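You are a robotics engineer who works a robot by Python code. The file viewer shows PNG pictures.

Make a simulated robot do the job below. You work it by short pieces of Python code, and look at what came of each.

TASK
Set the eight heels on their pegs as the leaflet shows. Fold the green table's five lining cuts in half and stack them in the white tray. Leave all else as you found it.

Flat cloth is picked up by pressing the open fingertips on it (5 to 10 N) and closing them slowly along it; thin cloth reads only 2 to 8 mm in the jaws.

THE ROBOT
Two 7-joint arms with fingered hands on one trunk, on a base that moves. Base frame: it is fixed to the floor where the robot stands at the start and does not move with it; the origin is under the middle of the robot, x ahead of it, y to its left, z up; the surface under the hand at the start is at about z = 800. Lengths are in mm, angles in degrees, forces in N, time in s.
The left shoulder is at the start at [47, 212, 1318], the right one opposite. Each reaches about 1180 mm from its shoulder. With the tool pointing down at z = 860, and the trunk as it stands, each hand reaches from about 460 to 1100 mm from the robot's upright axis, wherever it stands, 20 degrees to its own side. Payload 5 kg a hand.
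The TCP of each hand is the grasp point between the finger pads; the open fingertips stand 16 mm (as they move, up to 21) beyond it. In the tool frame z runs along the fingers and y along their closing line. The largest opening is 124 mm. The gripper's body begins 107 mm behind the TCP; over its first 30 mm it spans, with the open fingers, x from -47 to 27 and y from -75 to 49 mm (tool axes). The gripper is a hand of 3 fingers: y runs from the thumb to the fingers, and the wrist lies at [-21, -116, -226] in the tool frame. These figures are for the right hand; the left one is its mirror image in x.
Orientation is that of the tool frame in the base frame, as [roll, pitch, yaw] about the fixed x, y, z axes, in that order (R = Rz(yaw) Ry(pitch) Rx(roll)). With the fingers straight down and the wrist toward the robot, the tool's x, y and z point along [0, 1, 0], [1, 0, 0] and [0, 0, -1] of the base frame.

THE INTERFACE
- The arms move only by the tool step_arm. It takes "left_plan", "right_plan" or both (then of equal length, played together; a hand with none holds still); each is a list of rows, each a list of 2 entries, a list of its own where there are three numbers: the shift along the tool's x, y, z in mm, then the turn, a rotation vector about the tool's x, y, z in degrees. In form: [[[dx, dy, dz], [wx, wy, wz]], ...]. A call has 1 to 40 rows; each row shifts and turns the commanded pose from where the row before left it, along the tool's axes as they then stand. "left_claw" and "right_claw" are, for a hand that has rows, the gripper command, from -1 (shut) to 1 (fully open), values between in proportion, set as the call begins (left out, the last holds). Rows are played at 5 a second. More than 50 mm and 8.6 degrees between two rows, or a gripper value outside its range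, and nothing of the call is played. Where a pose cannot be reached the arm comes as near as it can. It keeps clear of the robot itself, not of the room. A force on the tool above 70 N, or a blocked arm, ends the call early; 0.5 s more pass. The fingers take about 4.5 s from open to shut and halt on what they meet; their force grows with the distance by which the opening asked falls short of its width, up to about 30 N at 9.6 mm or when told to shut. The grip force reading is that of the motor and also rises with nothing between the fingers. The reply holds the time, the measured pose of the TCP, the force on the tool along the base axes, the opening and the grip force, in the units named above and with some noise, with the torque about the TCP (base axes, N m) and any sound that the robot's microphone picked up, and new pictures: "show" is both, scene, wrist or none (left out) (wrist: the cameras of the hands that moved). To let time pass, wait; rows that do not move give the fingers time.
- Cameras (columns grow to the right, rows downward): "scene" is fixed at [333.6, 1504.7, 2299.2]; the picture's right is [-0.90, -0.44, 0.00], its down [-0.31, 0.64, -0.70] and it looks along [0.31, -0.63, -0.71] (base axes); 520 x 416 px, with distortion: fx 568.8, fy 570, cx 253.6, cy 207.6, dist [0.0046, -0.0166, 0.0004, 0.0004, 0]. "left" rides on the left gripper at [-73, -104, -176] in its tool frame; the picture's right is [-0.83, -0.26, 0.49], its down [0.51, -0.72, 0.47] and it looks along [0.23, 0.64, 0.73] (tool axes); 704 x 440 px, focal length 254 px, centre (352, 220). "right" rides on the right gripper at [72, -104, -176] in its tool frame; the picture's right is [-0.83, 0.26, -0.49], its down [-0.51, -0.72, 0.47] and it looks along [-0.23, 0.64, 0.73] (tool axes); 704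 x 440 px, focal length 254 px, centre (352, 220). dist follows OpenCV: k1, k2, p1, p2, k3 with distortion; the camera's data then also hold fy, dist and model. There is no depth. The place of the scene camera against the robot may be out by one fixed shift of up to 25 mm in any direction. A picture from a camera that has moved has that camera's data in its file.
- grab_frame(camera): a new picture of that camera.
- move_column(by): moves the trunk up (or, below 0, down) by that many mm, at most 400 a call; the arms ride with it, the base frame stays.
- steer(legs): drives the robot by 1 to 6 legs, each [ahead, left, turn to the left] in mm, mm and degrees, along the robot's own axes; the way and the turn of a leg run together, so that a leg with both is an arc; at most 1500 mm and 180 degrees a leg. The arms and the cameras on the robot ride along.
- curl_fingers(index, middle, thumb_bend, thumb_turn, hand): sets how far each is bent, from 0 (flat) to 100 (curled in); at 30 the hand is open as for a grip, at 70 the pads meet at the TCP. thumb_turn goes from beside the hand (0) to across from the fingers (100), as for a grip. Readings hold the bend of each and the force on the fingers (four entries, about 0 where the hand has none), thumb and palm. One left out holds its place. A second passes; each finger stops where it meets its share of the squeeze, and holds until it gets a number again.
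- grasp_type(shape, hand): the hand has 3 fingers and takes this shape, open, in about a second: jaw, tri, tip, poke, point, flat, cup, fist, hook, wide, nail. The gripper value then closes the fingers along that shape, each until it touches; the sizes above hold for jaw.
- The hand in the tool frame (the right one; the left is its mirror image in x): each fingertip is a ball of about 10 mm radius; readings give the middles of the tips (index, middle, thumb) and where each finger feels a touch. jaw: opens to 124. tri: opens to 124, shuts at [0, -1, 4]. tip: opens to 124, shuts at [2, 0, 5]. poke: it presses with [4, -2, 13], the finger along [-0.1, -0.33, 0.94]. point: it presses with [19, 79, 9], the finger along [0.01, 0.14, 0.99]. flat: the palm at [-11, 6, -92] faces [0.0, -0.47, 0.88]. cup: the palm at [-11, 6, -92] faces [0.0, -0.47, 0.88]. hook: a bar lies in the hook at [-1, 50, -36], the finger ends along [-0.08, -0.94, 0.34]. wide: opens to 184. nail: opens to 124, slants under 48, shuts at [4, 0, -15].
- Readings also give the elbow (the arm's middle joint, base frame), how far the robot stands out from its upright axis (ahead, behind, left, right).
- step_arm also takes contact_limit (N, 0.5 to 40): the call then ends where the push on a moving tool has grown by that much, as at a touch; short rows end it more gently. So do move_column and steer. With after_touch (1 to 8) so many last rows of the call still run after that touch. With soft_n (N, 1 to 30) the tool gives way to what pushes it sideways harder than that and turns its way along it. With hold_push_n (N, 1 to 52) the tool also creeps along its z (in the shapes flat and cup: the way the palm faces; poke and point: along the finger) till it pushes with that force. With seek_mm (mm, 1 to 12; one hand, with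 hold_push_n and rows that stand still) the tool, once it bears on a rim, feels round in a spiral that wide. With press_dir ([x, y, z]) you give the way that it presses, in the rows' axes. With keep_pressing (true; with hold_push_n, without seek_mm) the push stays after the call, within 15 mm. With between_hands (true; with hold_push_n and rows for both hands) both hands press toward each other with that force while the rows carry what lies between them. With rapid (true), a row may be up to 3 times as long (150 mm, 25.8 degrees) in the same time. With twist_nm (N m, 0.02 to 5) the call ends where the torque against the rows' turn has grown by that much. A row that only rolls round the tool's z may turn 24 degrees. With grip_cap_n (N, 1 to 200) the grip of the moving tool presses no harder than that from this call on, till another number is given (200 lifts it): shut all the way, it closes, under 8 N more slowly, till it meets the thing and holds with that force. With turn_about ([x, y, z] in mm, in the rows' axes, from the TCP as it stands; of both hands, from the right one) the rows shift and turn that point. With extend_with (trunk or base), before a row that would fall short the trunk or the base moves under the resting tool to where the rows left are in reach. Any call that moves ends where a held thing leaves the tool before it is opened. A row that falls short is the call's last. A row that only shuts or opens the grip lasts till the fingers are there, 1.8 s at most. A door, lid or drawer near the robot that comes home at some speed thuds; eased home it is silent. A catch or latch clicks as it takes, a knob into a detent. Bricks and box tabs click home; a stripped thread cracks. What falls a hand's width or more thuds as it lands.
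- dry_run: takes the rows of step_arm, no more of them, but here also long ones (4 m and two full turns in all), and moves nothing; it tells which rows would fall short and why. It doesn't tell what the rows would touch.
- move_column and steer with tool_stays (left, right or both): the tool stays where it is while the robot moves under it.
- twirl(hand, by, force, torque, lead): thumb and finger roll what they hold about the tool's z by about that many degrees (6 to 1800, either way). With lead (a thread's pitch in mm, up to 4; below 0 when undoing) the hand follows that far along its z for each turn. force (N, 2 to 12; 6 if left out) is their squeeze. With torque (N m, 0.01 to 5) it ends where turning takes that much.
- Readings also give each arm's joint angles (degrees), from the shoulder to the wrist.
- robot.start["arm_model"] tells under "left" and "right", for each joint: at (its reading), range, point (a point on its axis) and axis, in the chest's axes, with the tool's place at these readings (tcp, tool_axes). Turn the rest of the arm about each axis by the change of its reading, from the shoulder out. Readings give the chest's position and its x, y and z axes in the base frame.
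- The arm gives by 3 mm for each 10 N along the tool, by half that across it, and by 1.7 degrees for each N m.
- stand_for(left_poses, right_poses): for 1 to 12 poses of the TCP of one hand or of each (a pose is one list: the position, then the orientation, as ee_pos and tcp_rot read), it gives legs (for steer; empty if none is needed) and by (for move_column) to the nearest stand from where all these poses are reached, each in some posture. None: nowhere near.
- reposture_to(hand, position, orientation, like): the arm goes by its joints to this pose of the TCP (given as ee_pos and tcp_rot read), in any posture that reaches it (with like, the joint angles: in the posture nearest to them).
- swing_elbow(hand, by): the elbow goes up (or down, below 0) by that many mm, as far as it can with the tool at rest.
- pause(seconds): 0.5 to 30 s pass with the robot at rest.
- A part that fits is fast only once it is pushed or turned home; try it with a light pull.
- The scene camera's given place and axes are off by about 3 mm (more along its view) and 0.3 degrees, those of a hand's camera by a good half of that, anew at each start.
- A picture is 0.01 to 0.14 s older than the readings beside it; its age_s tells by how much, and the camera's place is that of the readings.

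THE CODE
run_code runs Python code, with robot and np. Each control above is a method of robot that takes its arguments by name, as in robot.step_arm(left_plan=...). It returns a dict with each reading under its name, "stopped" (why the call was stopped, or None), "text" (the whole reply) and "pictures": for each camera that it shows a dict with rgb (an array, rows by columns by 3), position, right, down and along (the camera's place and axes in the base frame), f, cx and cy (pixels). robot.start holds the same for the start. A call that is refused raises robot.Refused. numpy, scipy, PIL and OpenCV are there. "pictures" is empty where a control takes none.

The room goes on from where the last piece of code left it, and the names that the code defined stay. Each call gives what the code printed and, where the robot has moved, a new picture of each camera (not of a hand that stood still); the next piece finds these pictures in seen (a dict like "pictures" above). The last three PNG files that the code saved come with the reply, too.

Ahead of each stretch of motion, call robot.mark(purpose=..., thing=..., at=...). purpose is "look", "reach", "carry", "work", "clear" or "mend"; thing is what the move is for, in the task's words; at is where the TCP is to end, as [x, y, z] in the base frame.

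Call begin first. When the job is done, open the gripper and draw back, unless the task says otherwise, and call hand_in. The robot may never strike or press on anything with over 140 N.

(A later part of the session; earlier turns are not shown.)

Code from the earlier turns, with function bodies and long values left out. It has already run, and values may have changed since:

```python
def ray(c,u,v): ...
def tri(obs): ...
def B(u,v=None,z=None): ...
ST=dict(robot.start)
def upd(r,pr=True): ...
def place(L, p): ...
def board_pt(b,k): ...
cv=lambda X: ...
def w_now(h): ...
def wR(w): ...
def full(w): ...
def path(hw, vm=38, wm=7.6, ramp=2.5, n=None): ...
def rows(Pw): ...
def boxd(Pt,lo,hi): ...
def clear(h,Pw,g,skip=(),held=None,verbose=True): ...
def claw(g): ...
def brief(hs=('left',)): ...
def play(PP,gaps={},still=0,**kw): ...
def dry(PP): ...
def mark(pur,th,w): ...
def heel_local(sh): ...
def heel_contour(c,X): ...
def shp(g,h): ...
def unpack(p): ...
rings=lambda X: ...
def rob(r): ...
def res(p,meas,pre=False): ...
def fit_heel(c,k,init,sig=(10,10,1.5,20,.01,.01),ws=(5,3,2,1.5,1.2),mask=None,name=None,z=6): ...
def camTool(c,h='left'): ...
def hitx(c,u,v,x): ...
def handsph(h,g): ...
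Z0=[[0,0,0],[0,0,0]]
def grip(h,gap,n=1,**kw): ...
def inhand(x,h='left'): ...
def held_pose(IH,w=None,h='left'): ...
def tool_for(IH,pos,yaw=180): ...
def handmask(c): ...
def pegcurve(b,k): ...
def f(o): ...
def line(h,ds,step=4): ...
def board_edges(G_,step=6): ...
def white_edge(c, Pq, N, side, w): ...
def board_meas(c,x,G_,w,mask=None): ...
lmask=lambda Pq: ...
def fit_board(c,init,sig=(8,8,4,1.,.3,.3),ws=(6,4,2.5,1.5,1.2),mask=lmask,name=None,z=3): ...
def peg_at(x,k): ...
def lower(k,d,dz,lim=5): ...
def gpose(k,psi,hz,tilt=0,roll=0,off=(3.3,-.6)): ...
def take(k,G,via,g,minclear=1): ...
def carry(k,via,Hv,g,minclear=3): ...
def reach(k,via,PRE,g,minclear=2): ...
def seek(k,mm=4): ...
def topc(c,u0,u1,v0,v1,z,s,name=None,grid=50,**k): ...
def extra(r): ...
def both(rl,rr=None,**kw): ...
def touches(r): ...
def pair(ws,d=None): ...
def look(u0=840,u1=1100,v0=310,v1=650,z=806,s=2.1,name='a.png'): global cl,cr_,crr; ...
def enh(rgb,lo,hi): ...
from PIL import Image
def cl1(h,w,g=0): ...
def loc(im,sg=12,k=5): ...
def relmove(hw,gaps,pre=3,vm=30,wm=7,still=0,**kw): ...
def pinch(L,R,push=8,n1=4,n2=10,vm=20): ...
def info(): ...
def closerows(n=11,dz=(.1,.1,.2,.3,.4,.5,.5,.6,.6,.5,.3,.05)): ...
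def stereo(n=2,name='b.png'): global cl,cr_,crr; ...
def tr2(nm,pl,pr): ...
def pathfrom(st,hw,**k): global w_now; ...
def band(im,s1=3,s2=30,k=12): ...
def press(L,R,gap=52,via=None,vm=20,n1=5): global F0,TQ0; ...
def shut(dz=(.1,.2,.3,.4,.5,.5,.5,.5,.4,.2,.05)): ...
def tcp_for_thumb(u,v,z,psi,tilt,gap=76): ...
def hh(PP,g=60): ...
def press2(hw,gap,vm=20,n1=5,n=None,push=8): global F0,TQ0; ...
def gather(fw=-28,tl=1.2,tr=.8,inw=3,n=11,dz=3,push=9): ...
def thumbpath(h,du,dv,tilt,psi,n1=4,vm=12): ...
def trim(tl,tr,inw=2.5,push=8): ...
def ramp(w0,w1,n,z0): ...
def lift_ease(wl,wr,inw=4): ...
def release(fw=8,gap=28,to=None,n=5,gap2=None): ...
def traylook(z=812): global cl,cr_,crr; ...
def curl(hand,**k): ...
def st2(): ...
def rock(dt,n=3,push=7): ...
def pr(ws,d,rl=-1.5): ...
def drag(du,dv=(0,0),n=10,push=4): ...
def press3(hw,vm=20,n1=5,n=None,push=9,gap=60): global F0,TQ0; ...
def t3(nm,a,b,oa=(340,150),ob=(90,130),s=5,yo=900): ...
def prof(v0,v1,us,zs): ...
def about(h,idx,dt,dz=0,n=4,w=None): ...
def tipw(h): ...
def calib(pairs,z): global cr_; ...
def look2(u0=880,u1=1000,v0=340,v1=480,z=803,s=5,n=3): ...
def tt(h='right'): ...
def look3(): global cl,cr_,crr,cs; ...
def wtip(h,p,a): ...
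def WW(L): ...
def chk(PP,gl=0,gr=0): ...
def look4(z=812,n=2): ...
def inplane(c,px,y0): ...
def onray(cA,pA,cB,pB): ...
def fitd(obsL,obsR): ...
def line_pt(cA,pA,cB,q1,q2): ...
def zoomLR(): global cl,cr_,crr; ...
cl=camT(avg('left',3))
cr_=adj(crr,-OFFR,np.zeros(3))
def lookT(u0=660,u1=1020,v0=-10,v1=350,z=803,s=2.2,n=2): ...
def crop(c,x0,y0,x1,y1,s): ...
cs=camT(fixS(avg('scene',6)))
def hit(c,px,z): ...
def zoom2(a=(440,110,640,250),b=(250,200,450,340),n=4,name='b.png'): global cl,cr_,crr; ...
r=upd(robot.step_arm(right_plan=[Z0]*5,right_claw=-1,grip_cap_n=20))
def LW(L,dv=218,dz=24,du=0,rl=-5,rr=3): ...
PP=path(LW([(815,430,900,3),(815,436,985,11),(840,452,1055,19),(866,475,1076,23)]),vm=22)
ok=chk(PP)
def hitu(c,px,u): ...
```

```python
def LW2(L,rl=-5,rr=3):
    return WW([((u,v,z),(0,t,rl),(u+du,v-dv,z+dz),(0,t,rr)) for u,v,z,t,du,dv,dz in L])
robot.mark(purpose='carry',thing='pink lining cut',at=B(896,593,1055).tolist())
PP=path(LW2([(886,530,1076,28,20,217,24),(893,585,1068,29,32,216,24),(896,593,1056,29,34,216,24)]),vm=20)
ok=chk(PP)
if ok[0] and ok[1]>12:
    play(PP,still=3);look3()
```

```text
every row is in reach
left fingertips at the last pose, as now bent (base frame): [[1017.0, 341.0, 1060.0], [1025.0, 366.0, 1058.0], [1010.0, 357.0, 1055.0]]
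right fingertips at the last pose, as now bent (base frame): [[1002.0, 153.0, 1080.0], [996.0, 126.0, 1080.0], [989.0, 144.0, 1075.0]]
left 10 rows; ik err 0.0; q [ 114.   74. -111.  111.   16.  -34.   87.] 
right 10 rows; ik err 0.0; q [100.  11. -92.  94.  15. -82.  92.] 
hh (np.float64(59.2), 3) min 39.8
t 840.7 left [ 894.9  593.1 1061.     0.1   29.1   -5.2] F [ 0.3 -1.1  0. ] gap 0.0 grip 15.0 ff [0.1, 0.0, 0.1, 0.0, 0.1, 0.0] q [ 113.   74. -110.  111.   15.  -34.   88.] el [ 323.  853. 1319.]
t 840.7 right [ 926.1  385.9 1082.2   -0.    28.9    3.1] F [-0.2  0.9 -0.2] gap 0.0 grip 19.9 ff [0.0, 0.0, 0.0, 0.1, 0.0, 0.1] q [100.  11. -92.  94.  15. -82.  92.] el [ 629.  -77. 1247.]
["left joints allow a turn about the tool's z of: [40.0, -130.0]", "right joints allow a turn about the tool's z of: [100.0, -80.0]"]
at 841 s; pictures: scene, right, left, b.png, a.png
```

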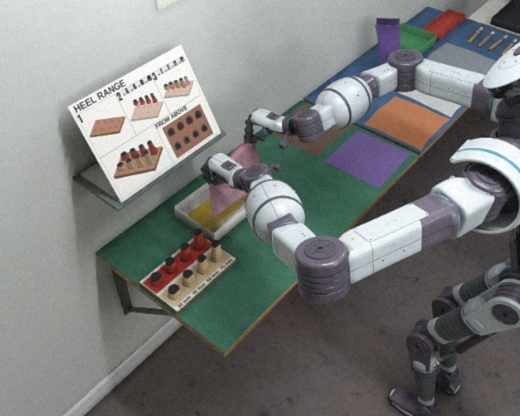

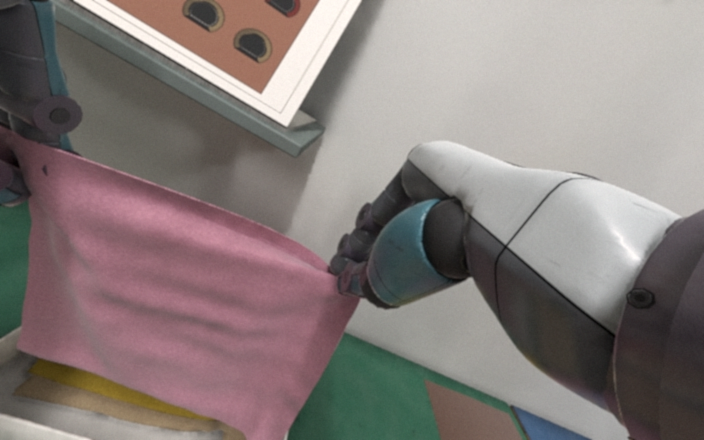

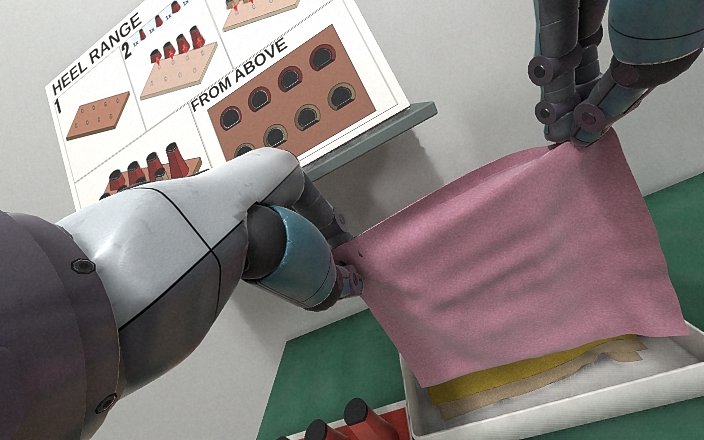

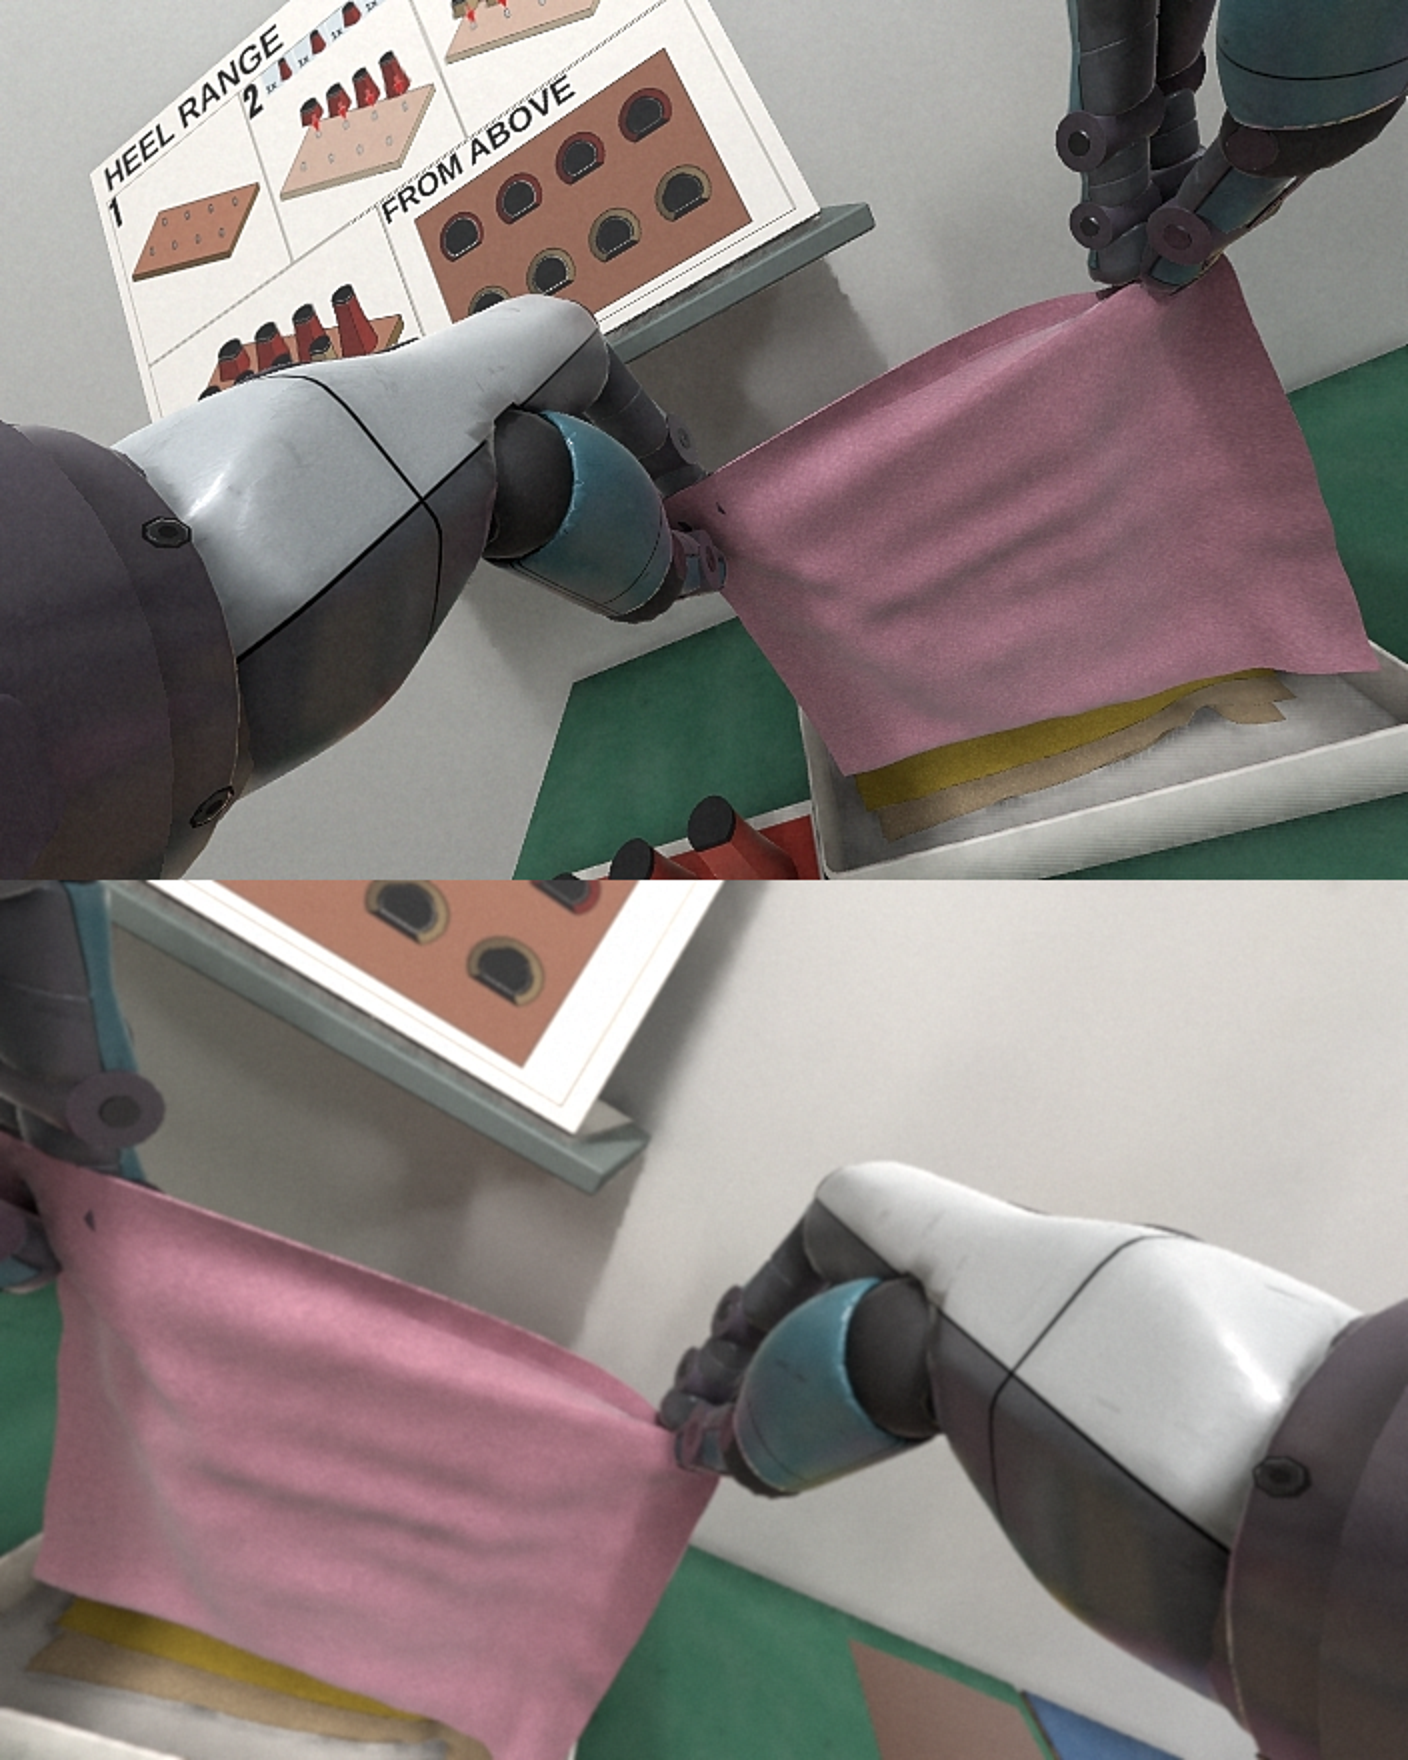

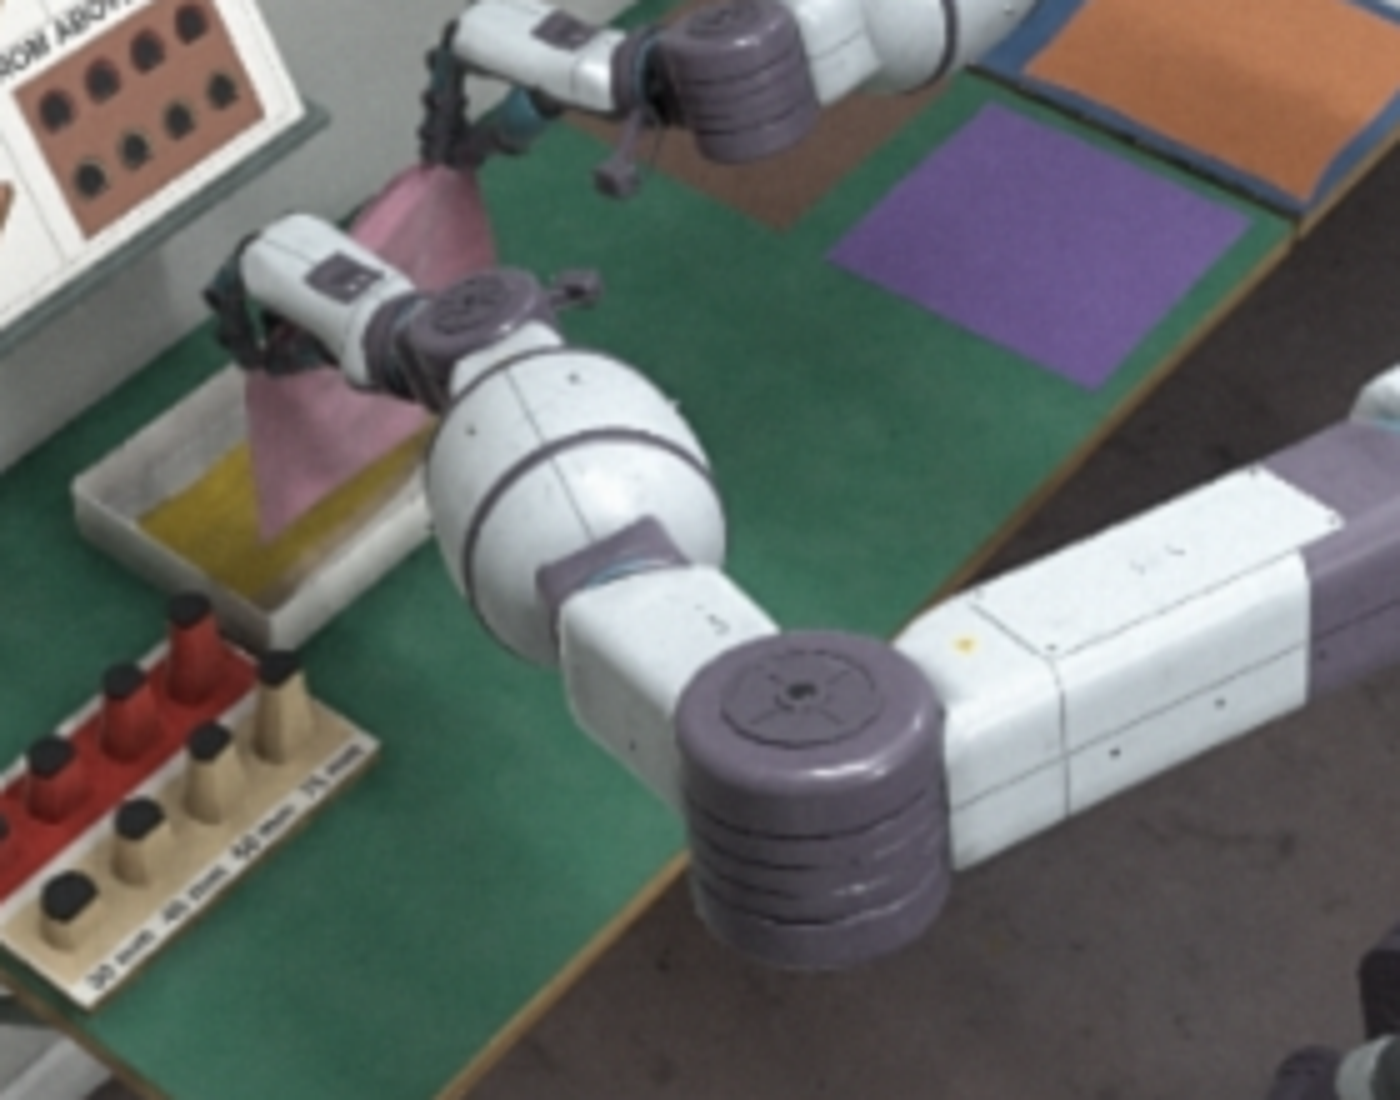

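```python
print(tri([(cl,(423,388)),(cs,(160+265/5,110+543/5))]),tri([(cl,(423,388)),(cr_,(17,350))]))
for z in(840,850,860,870): print(z,'BL',hit(cl,(423,388),z).round(1),hit(cr_,(17,350),z).round(1),'BR',hit(cl,(689.5,335.5),z).round(1),'hem',hit(cl,(635,334),z).round(1),hit(cl,(530,361),z).round(1),hit(cr_,(130,388),z).round(1))
for k,a in {'yFL':(433,405),'tanFL':(442,420),'tanFRt':(648,348),'tanFRb':(642,359)}.items(): print(k,hit(cl,a,812).round(1))
print('rimFL',hit(cl,(412,437),850),'rimR',hit(cl,(686,321),850))
```

```text
(array([906.79364681, 601.98168748, 875.27814846]), [2.24, 0.6]) (array([927.23568664, 609.02931569, 846.67426531]), [0.41, 0.51])
840 BL [932.  610.9 840. ] [930.2 611.9 840. ] BR [902.6 343.3 840. ] hem [918.4 376.5 840. ] [924.1 480.9 840. ] [928.  504.9 840. ]
850 BL [925.5 608.5 850. ] [925.2 607.2 850. ] BR [897.  348.9 850. ] hem [912.3 381.2 850. ] [917.9 482.4 850. ] [923.  503.2 850. ]
860 BL [919.1 606.  860. ] [920.1 602.4 860. ] BR [891.5 354.6 860. ] hem [906.3 385.8 860. ] [911.7 483.9 860. ] [918.  501.5 860. ]
870 BL [912.7 603.6 870. ] [915.1 597.6 870. ] BR [885.9 360.2 870. ] hem [900.3 390.5 870. ] [905.5 485.4 870. ] [913.1 499.7 870. ]
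yFL [925.8 610.  812. ]
tanFL [906.9 603.9 812. ]
tanFRt [918.  366.5 812. ]
tanFRb [909.7 380.  812. ]
rimFL [879.43370959 633.37788066 850.        ] rimR [909.86646664 338.42233535 850.        ]
at 841 s; pictures: none, as the robot has not moved
```

```python
robot.mark(purpose='work',thing='pink lining cut',at=B(930,593,990).tolist())
PP=path(LW2([(898,593,1036,29,46,216,24),(903,593,1015,29,46,216,24),(930,593,992,28,28,217,24)]),vm=11)
ok=chk(PP)
if ok[0] and ok[1]>12:
    play(PP,still=1);look3()
    Image.fromarray(np.hstack([topc(cl,870,1075,320,640,812,2.6),topc(cr_,870,1075,320,640,812,2.6)])).save('c.png')
```

```text
every row is in reach
left fingertips at the last pose, as now bent (base frame): [[1050.0, 333.0, 996.0], [1058.0, 357.0, 995.0], [1043.0, 349.0, 992.0]]
right fingertips at the last pose, as now bent (base frame): [[1028.0, 144.0, 1016.0], [1022.0, 119.0, 1015.0], [1015.0, 136.0, 1011.0]]
left 11 rows; ik err 0.0; q [ 107.   69. -110.  103.    8.  -31.   95.] 
right 11 rows; ik err 0.0; q [ 97.   9. -94.  87.  13. -76.  94.] 
hh (np.float64(61.9), 11) min 41.4
t 843.8 left [928.8 593.5 997.3  -0.   28.3  -5.2] F [ 0.1 -0.5  0. ] gap 0.0 grip 15.0 ff [0.0, 0.1, 0.0, 0.0, 0.1, 0.1] q [ 107.   69. -110.  103.    7.  -30.   96.] el [ 364.  836. 1300.]
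t 843.8 right [ 953.8  385.5 1017.6   -0.1   28.     3.1] F [-0.4  0.5 -0.3] gap 0.0 grip 19.9 ff [0.0, 0.0, 0.1, 0.0, 0.1, 0.1] q [ 96.   9. -93.  87.  12. -76.  93.] el [ 624.  -66. 1214.]
["left joints allow a turn about the tool's z of: [320.0, -130.0]", "right joints allow a turn about the tool's z of: [120.0, -80.0]"]
at 844 s; pictures: scene, right, left, b.png, a.png, c.png
```

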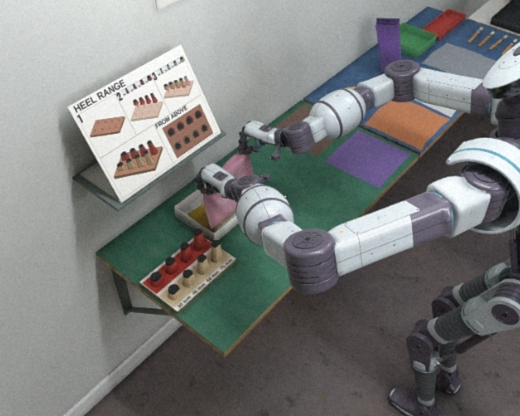

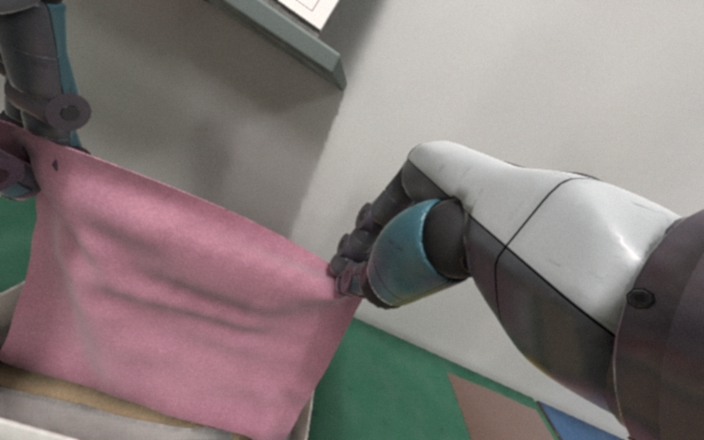

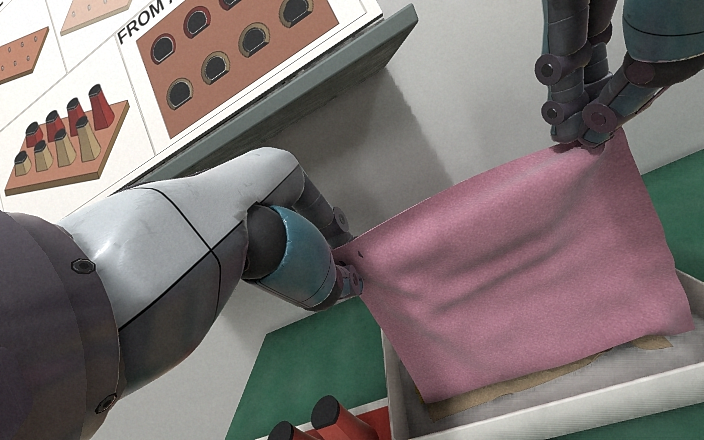

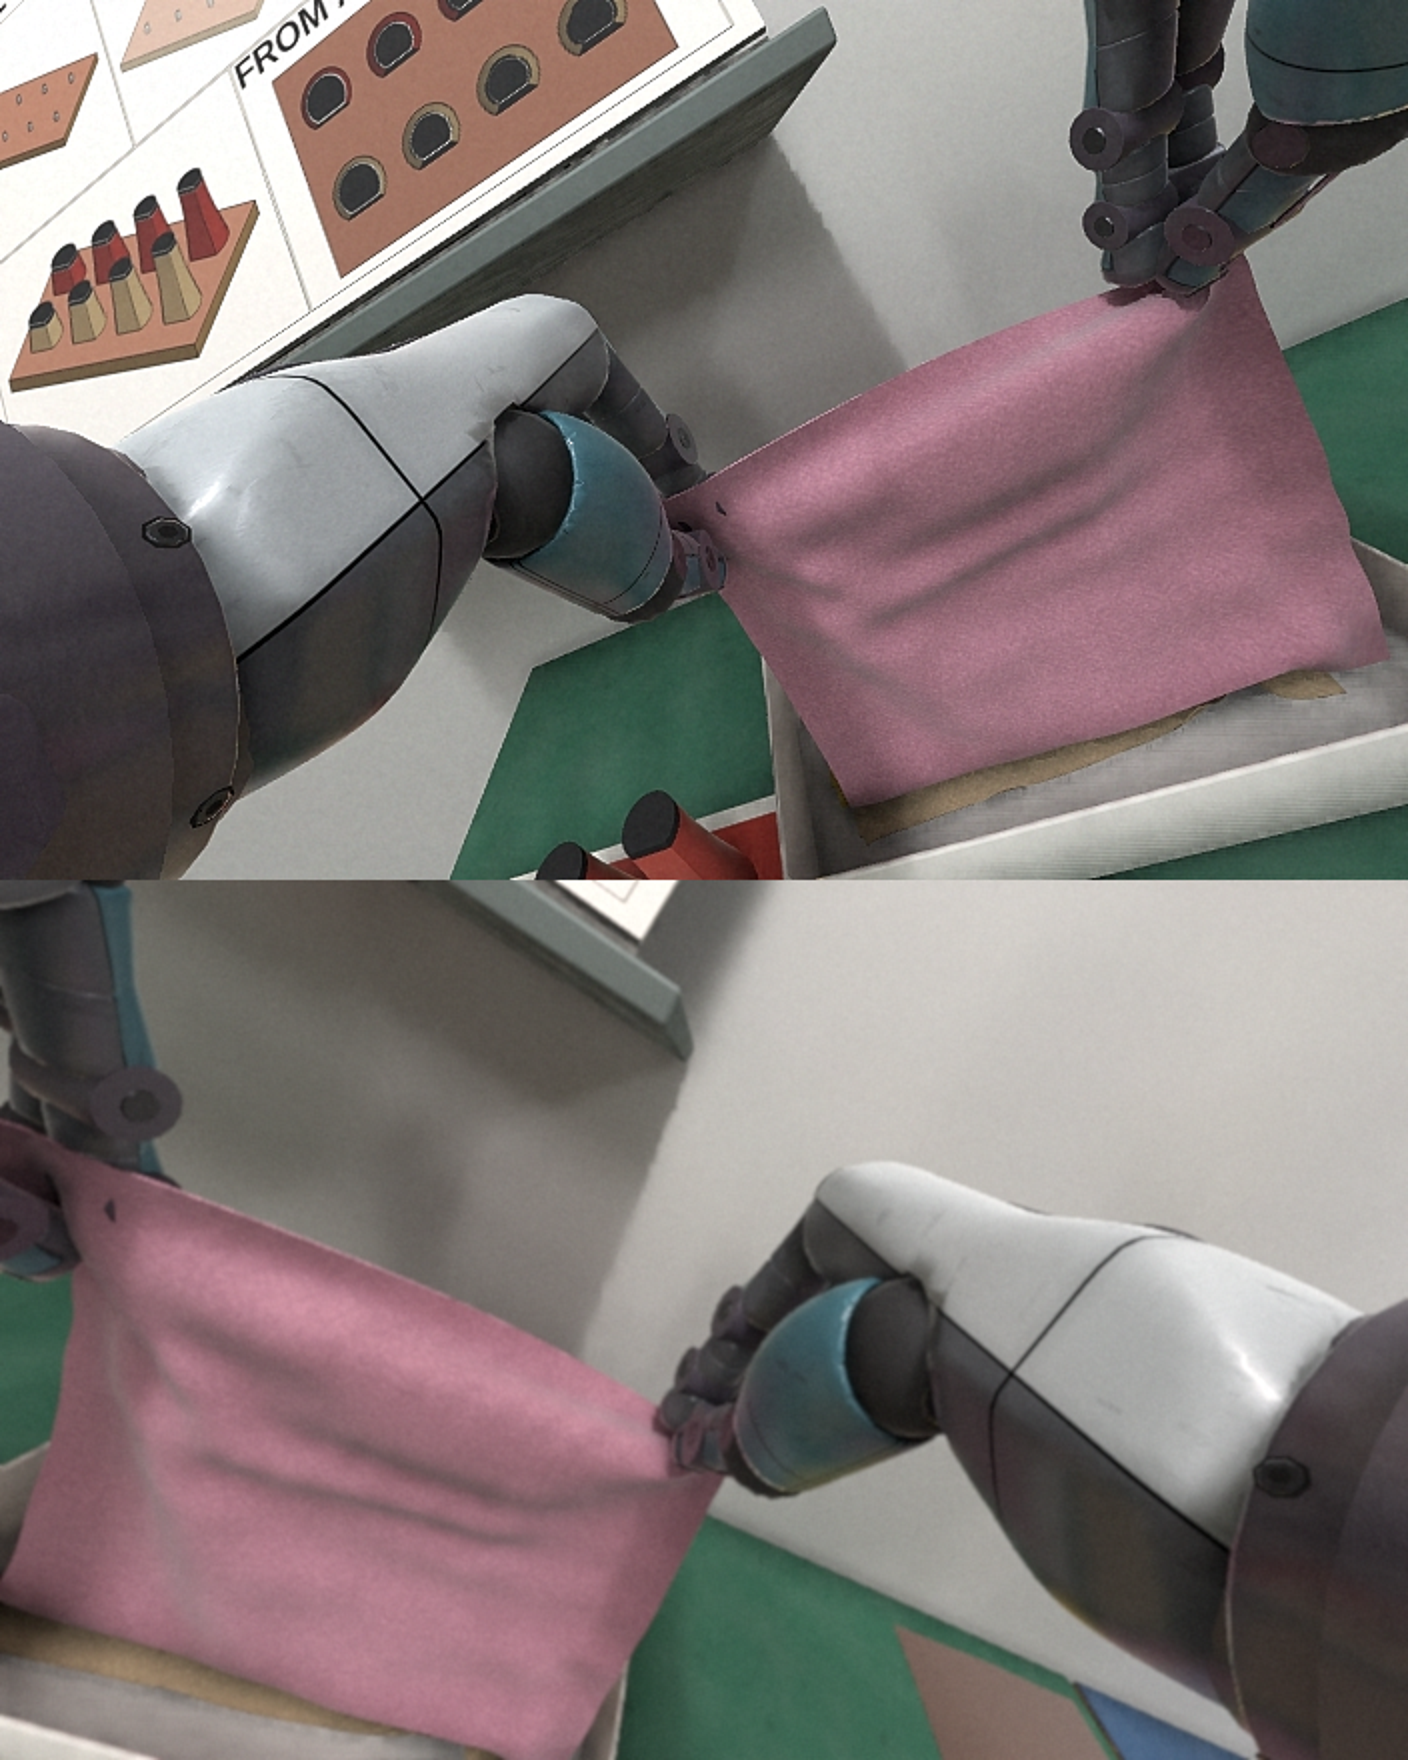

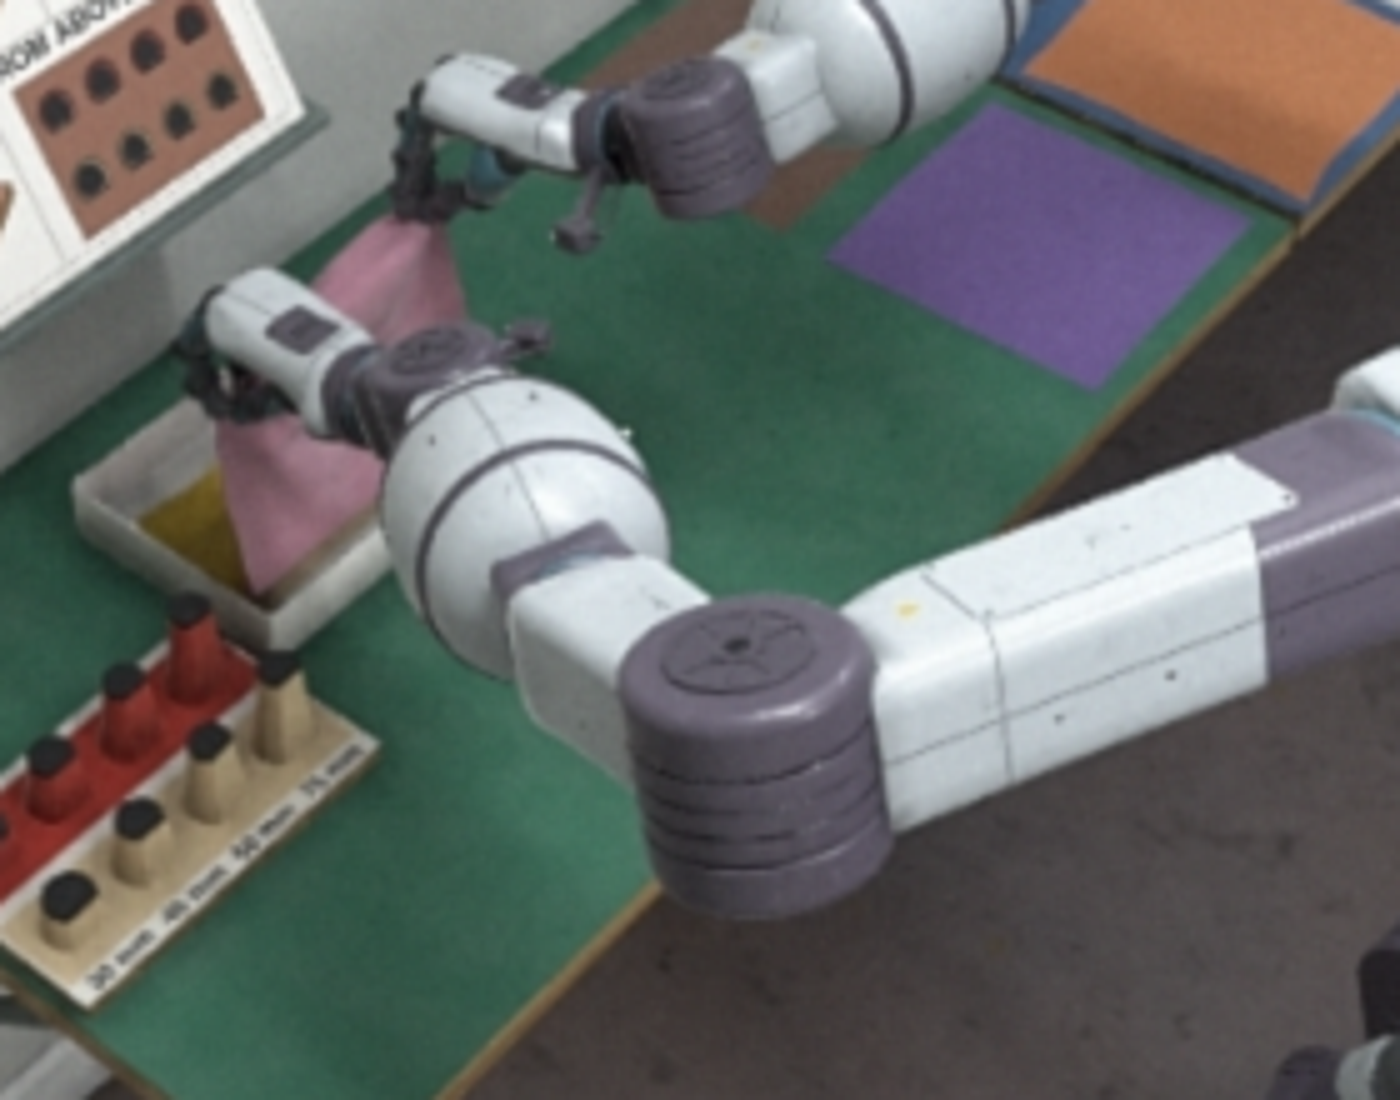

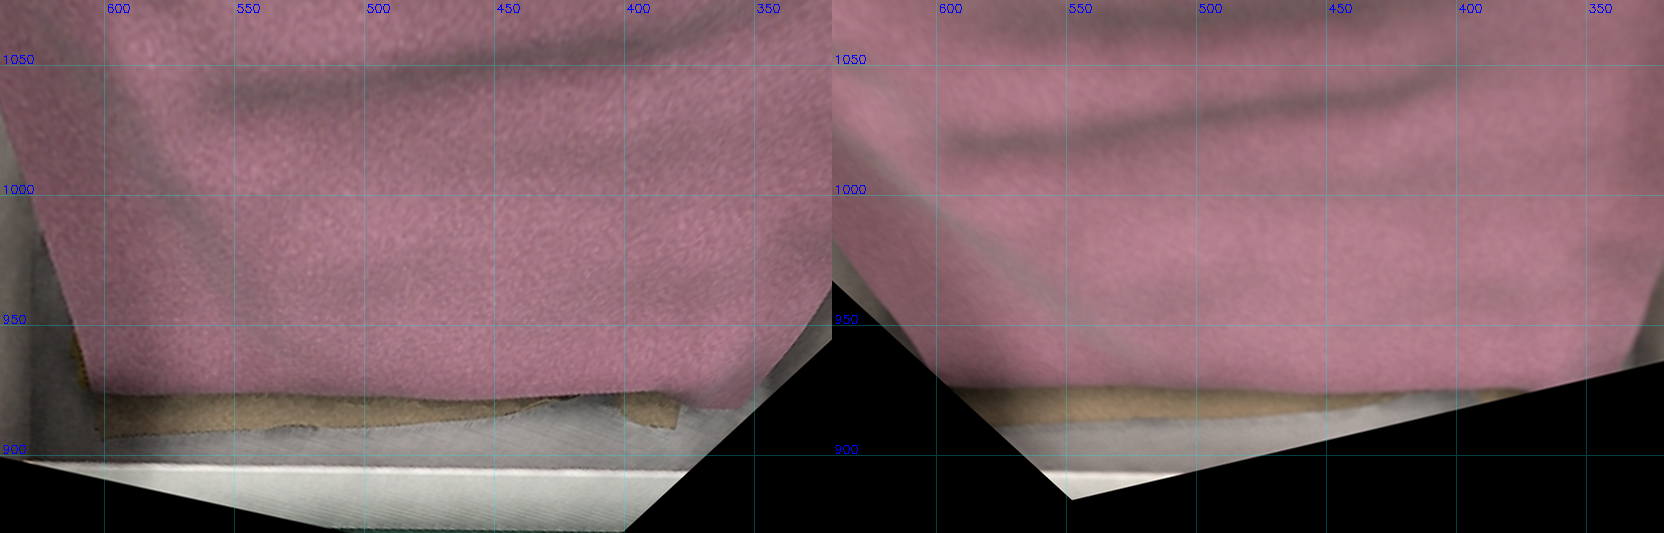

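```python
robot.mark(purpose='work',thing='pink lining cut',at=B(980,591,868).tolist())
PP=path(LW2([(963,592,964,27,14,218,23),(1000,592,931,22,5,218,23),(1026,592,902,18,0,218,23),(1014,592,893,14,-5,218,22),(984,591,870,5,-16,218,15)]),vm=12)
ok=chk(PP)
if ok[0] and ok[1]>8:
    play(PP,still=1);look3()
    Image.fromarray(np.hstack([topc(cl,870,1075,320,640,815,2.6),topc(cr_,870,1075,320,640,815,2.6)])).save('c.png')
```

```text
every row is in reach
left fingertips at the last pose, as now bent (base frame): [[1103.0, 318.0, 872.0], [1111.0, 342.0, 870.0], [1095.0, 334.0, 872.0]]
right fingertips at the last pose, as now bent (base frame): [[1038.0, 138.0, 883.0], [1032.0, 112.0, 882.0], [1024.0, 130.0, 883.0]]
left 20 rows; ik err 0.0; q [ 121.   44. -145.   77.   61.  -12.   71.] hand-tray 17@20;
right 20 rows; ik err 0.0; q [ 91.   5. -91.  69.  34. -65.  79.] 
hh (np.float64(59.7), 6) min 17.2
t 848.9 left [985.  591.7 875.2   0.3   4.9  -4.9] F [ 0.4 -0.4  0.4] gap 0.0 grip 14.8 ff [0.0, 0.0, 0.1, 0.0, 0.1, 0.1] q [ 116.   47. -136.   77.   64.  -17.   62.] el [ 504.  736. 1344.]
t 848.9 right [966.3 380.7 886.8  -0.    4.8   2.7] F [-0.1  0.3  0.2] gap 0.0 grip 19.9 ff [0.1, 0.0, 0.0, 0.0, 0.0, 0.1] q [ 92.   5. -92.  69.  35. -64.  79.] el [ 616.  -28. 1181.]
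["left joints allow a turn about the tool's z of: [0.0, -140.0]", "right joints allow a turn about the tool's z of: [70.0, -110.0]"]
at 849 s; pictures: scene, right, left, b.png, a.png, c.png
```

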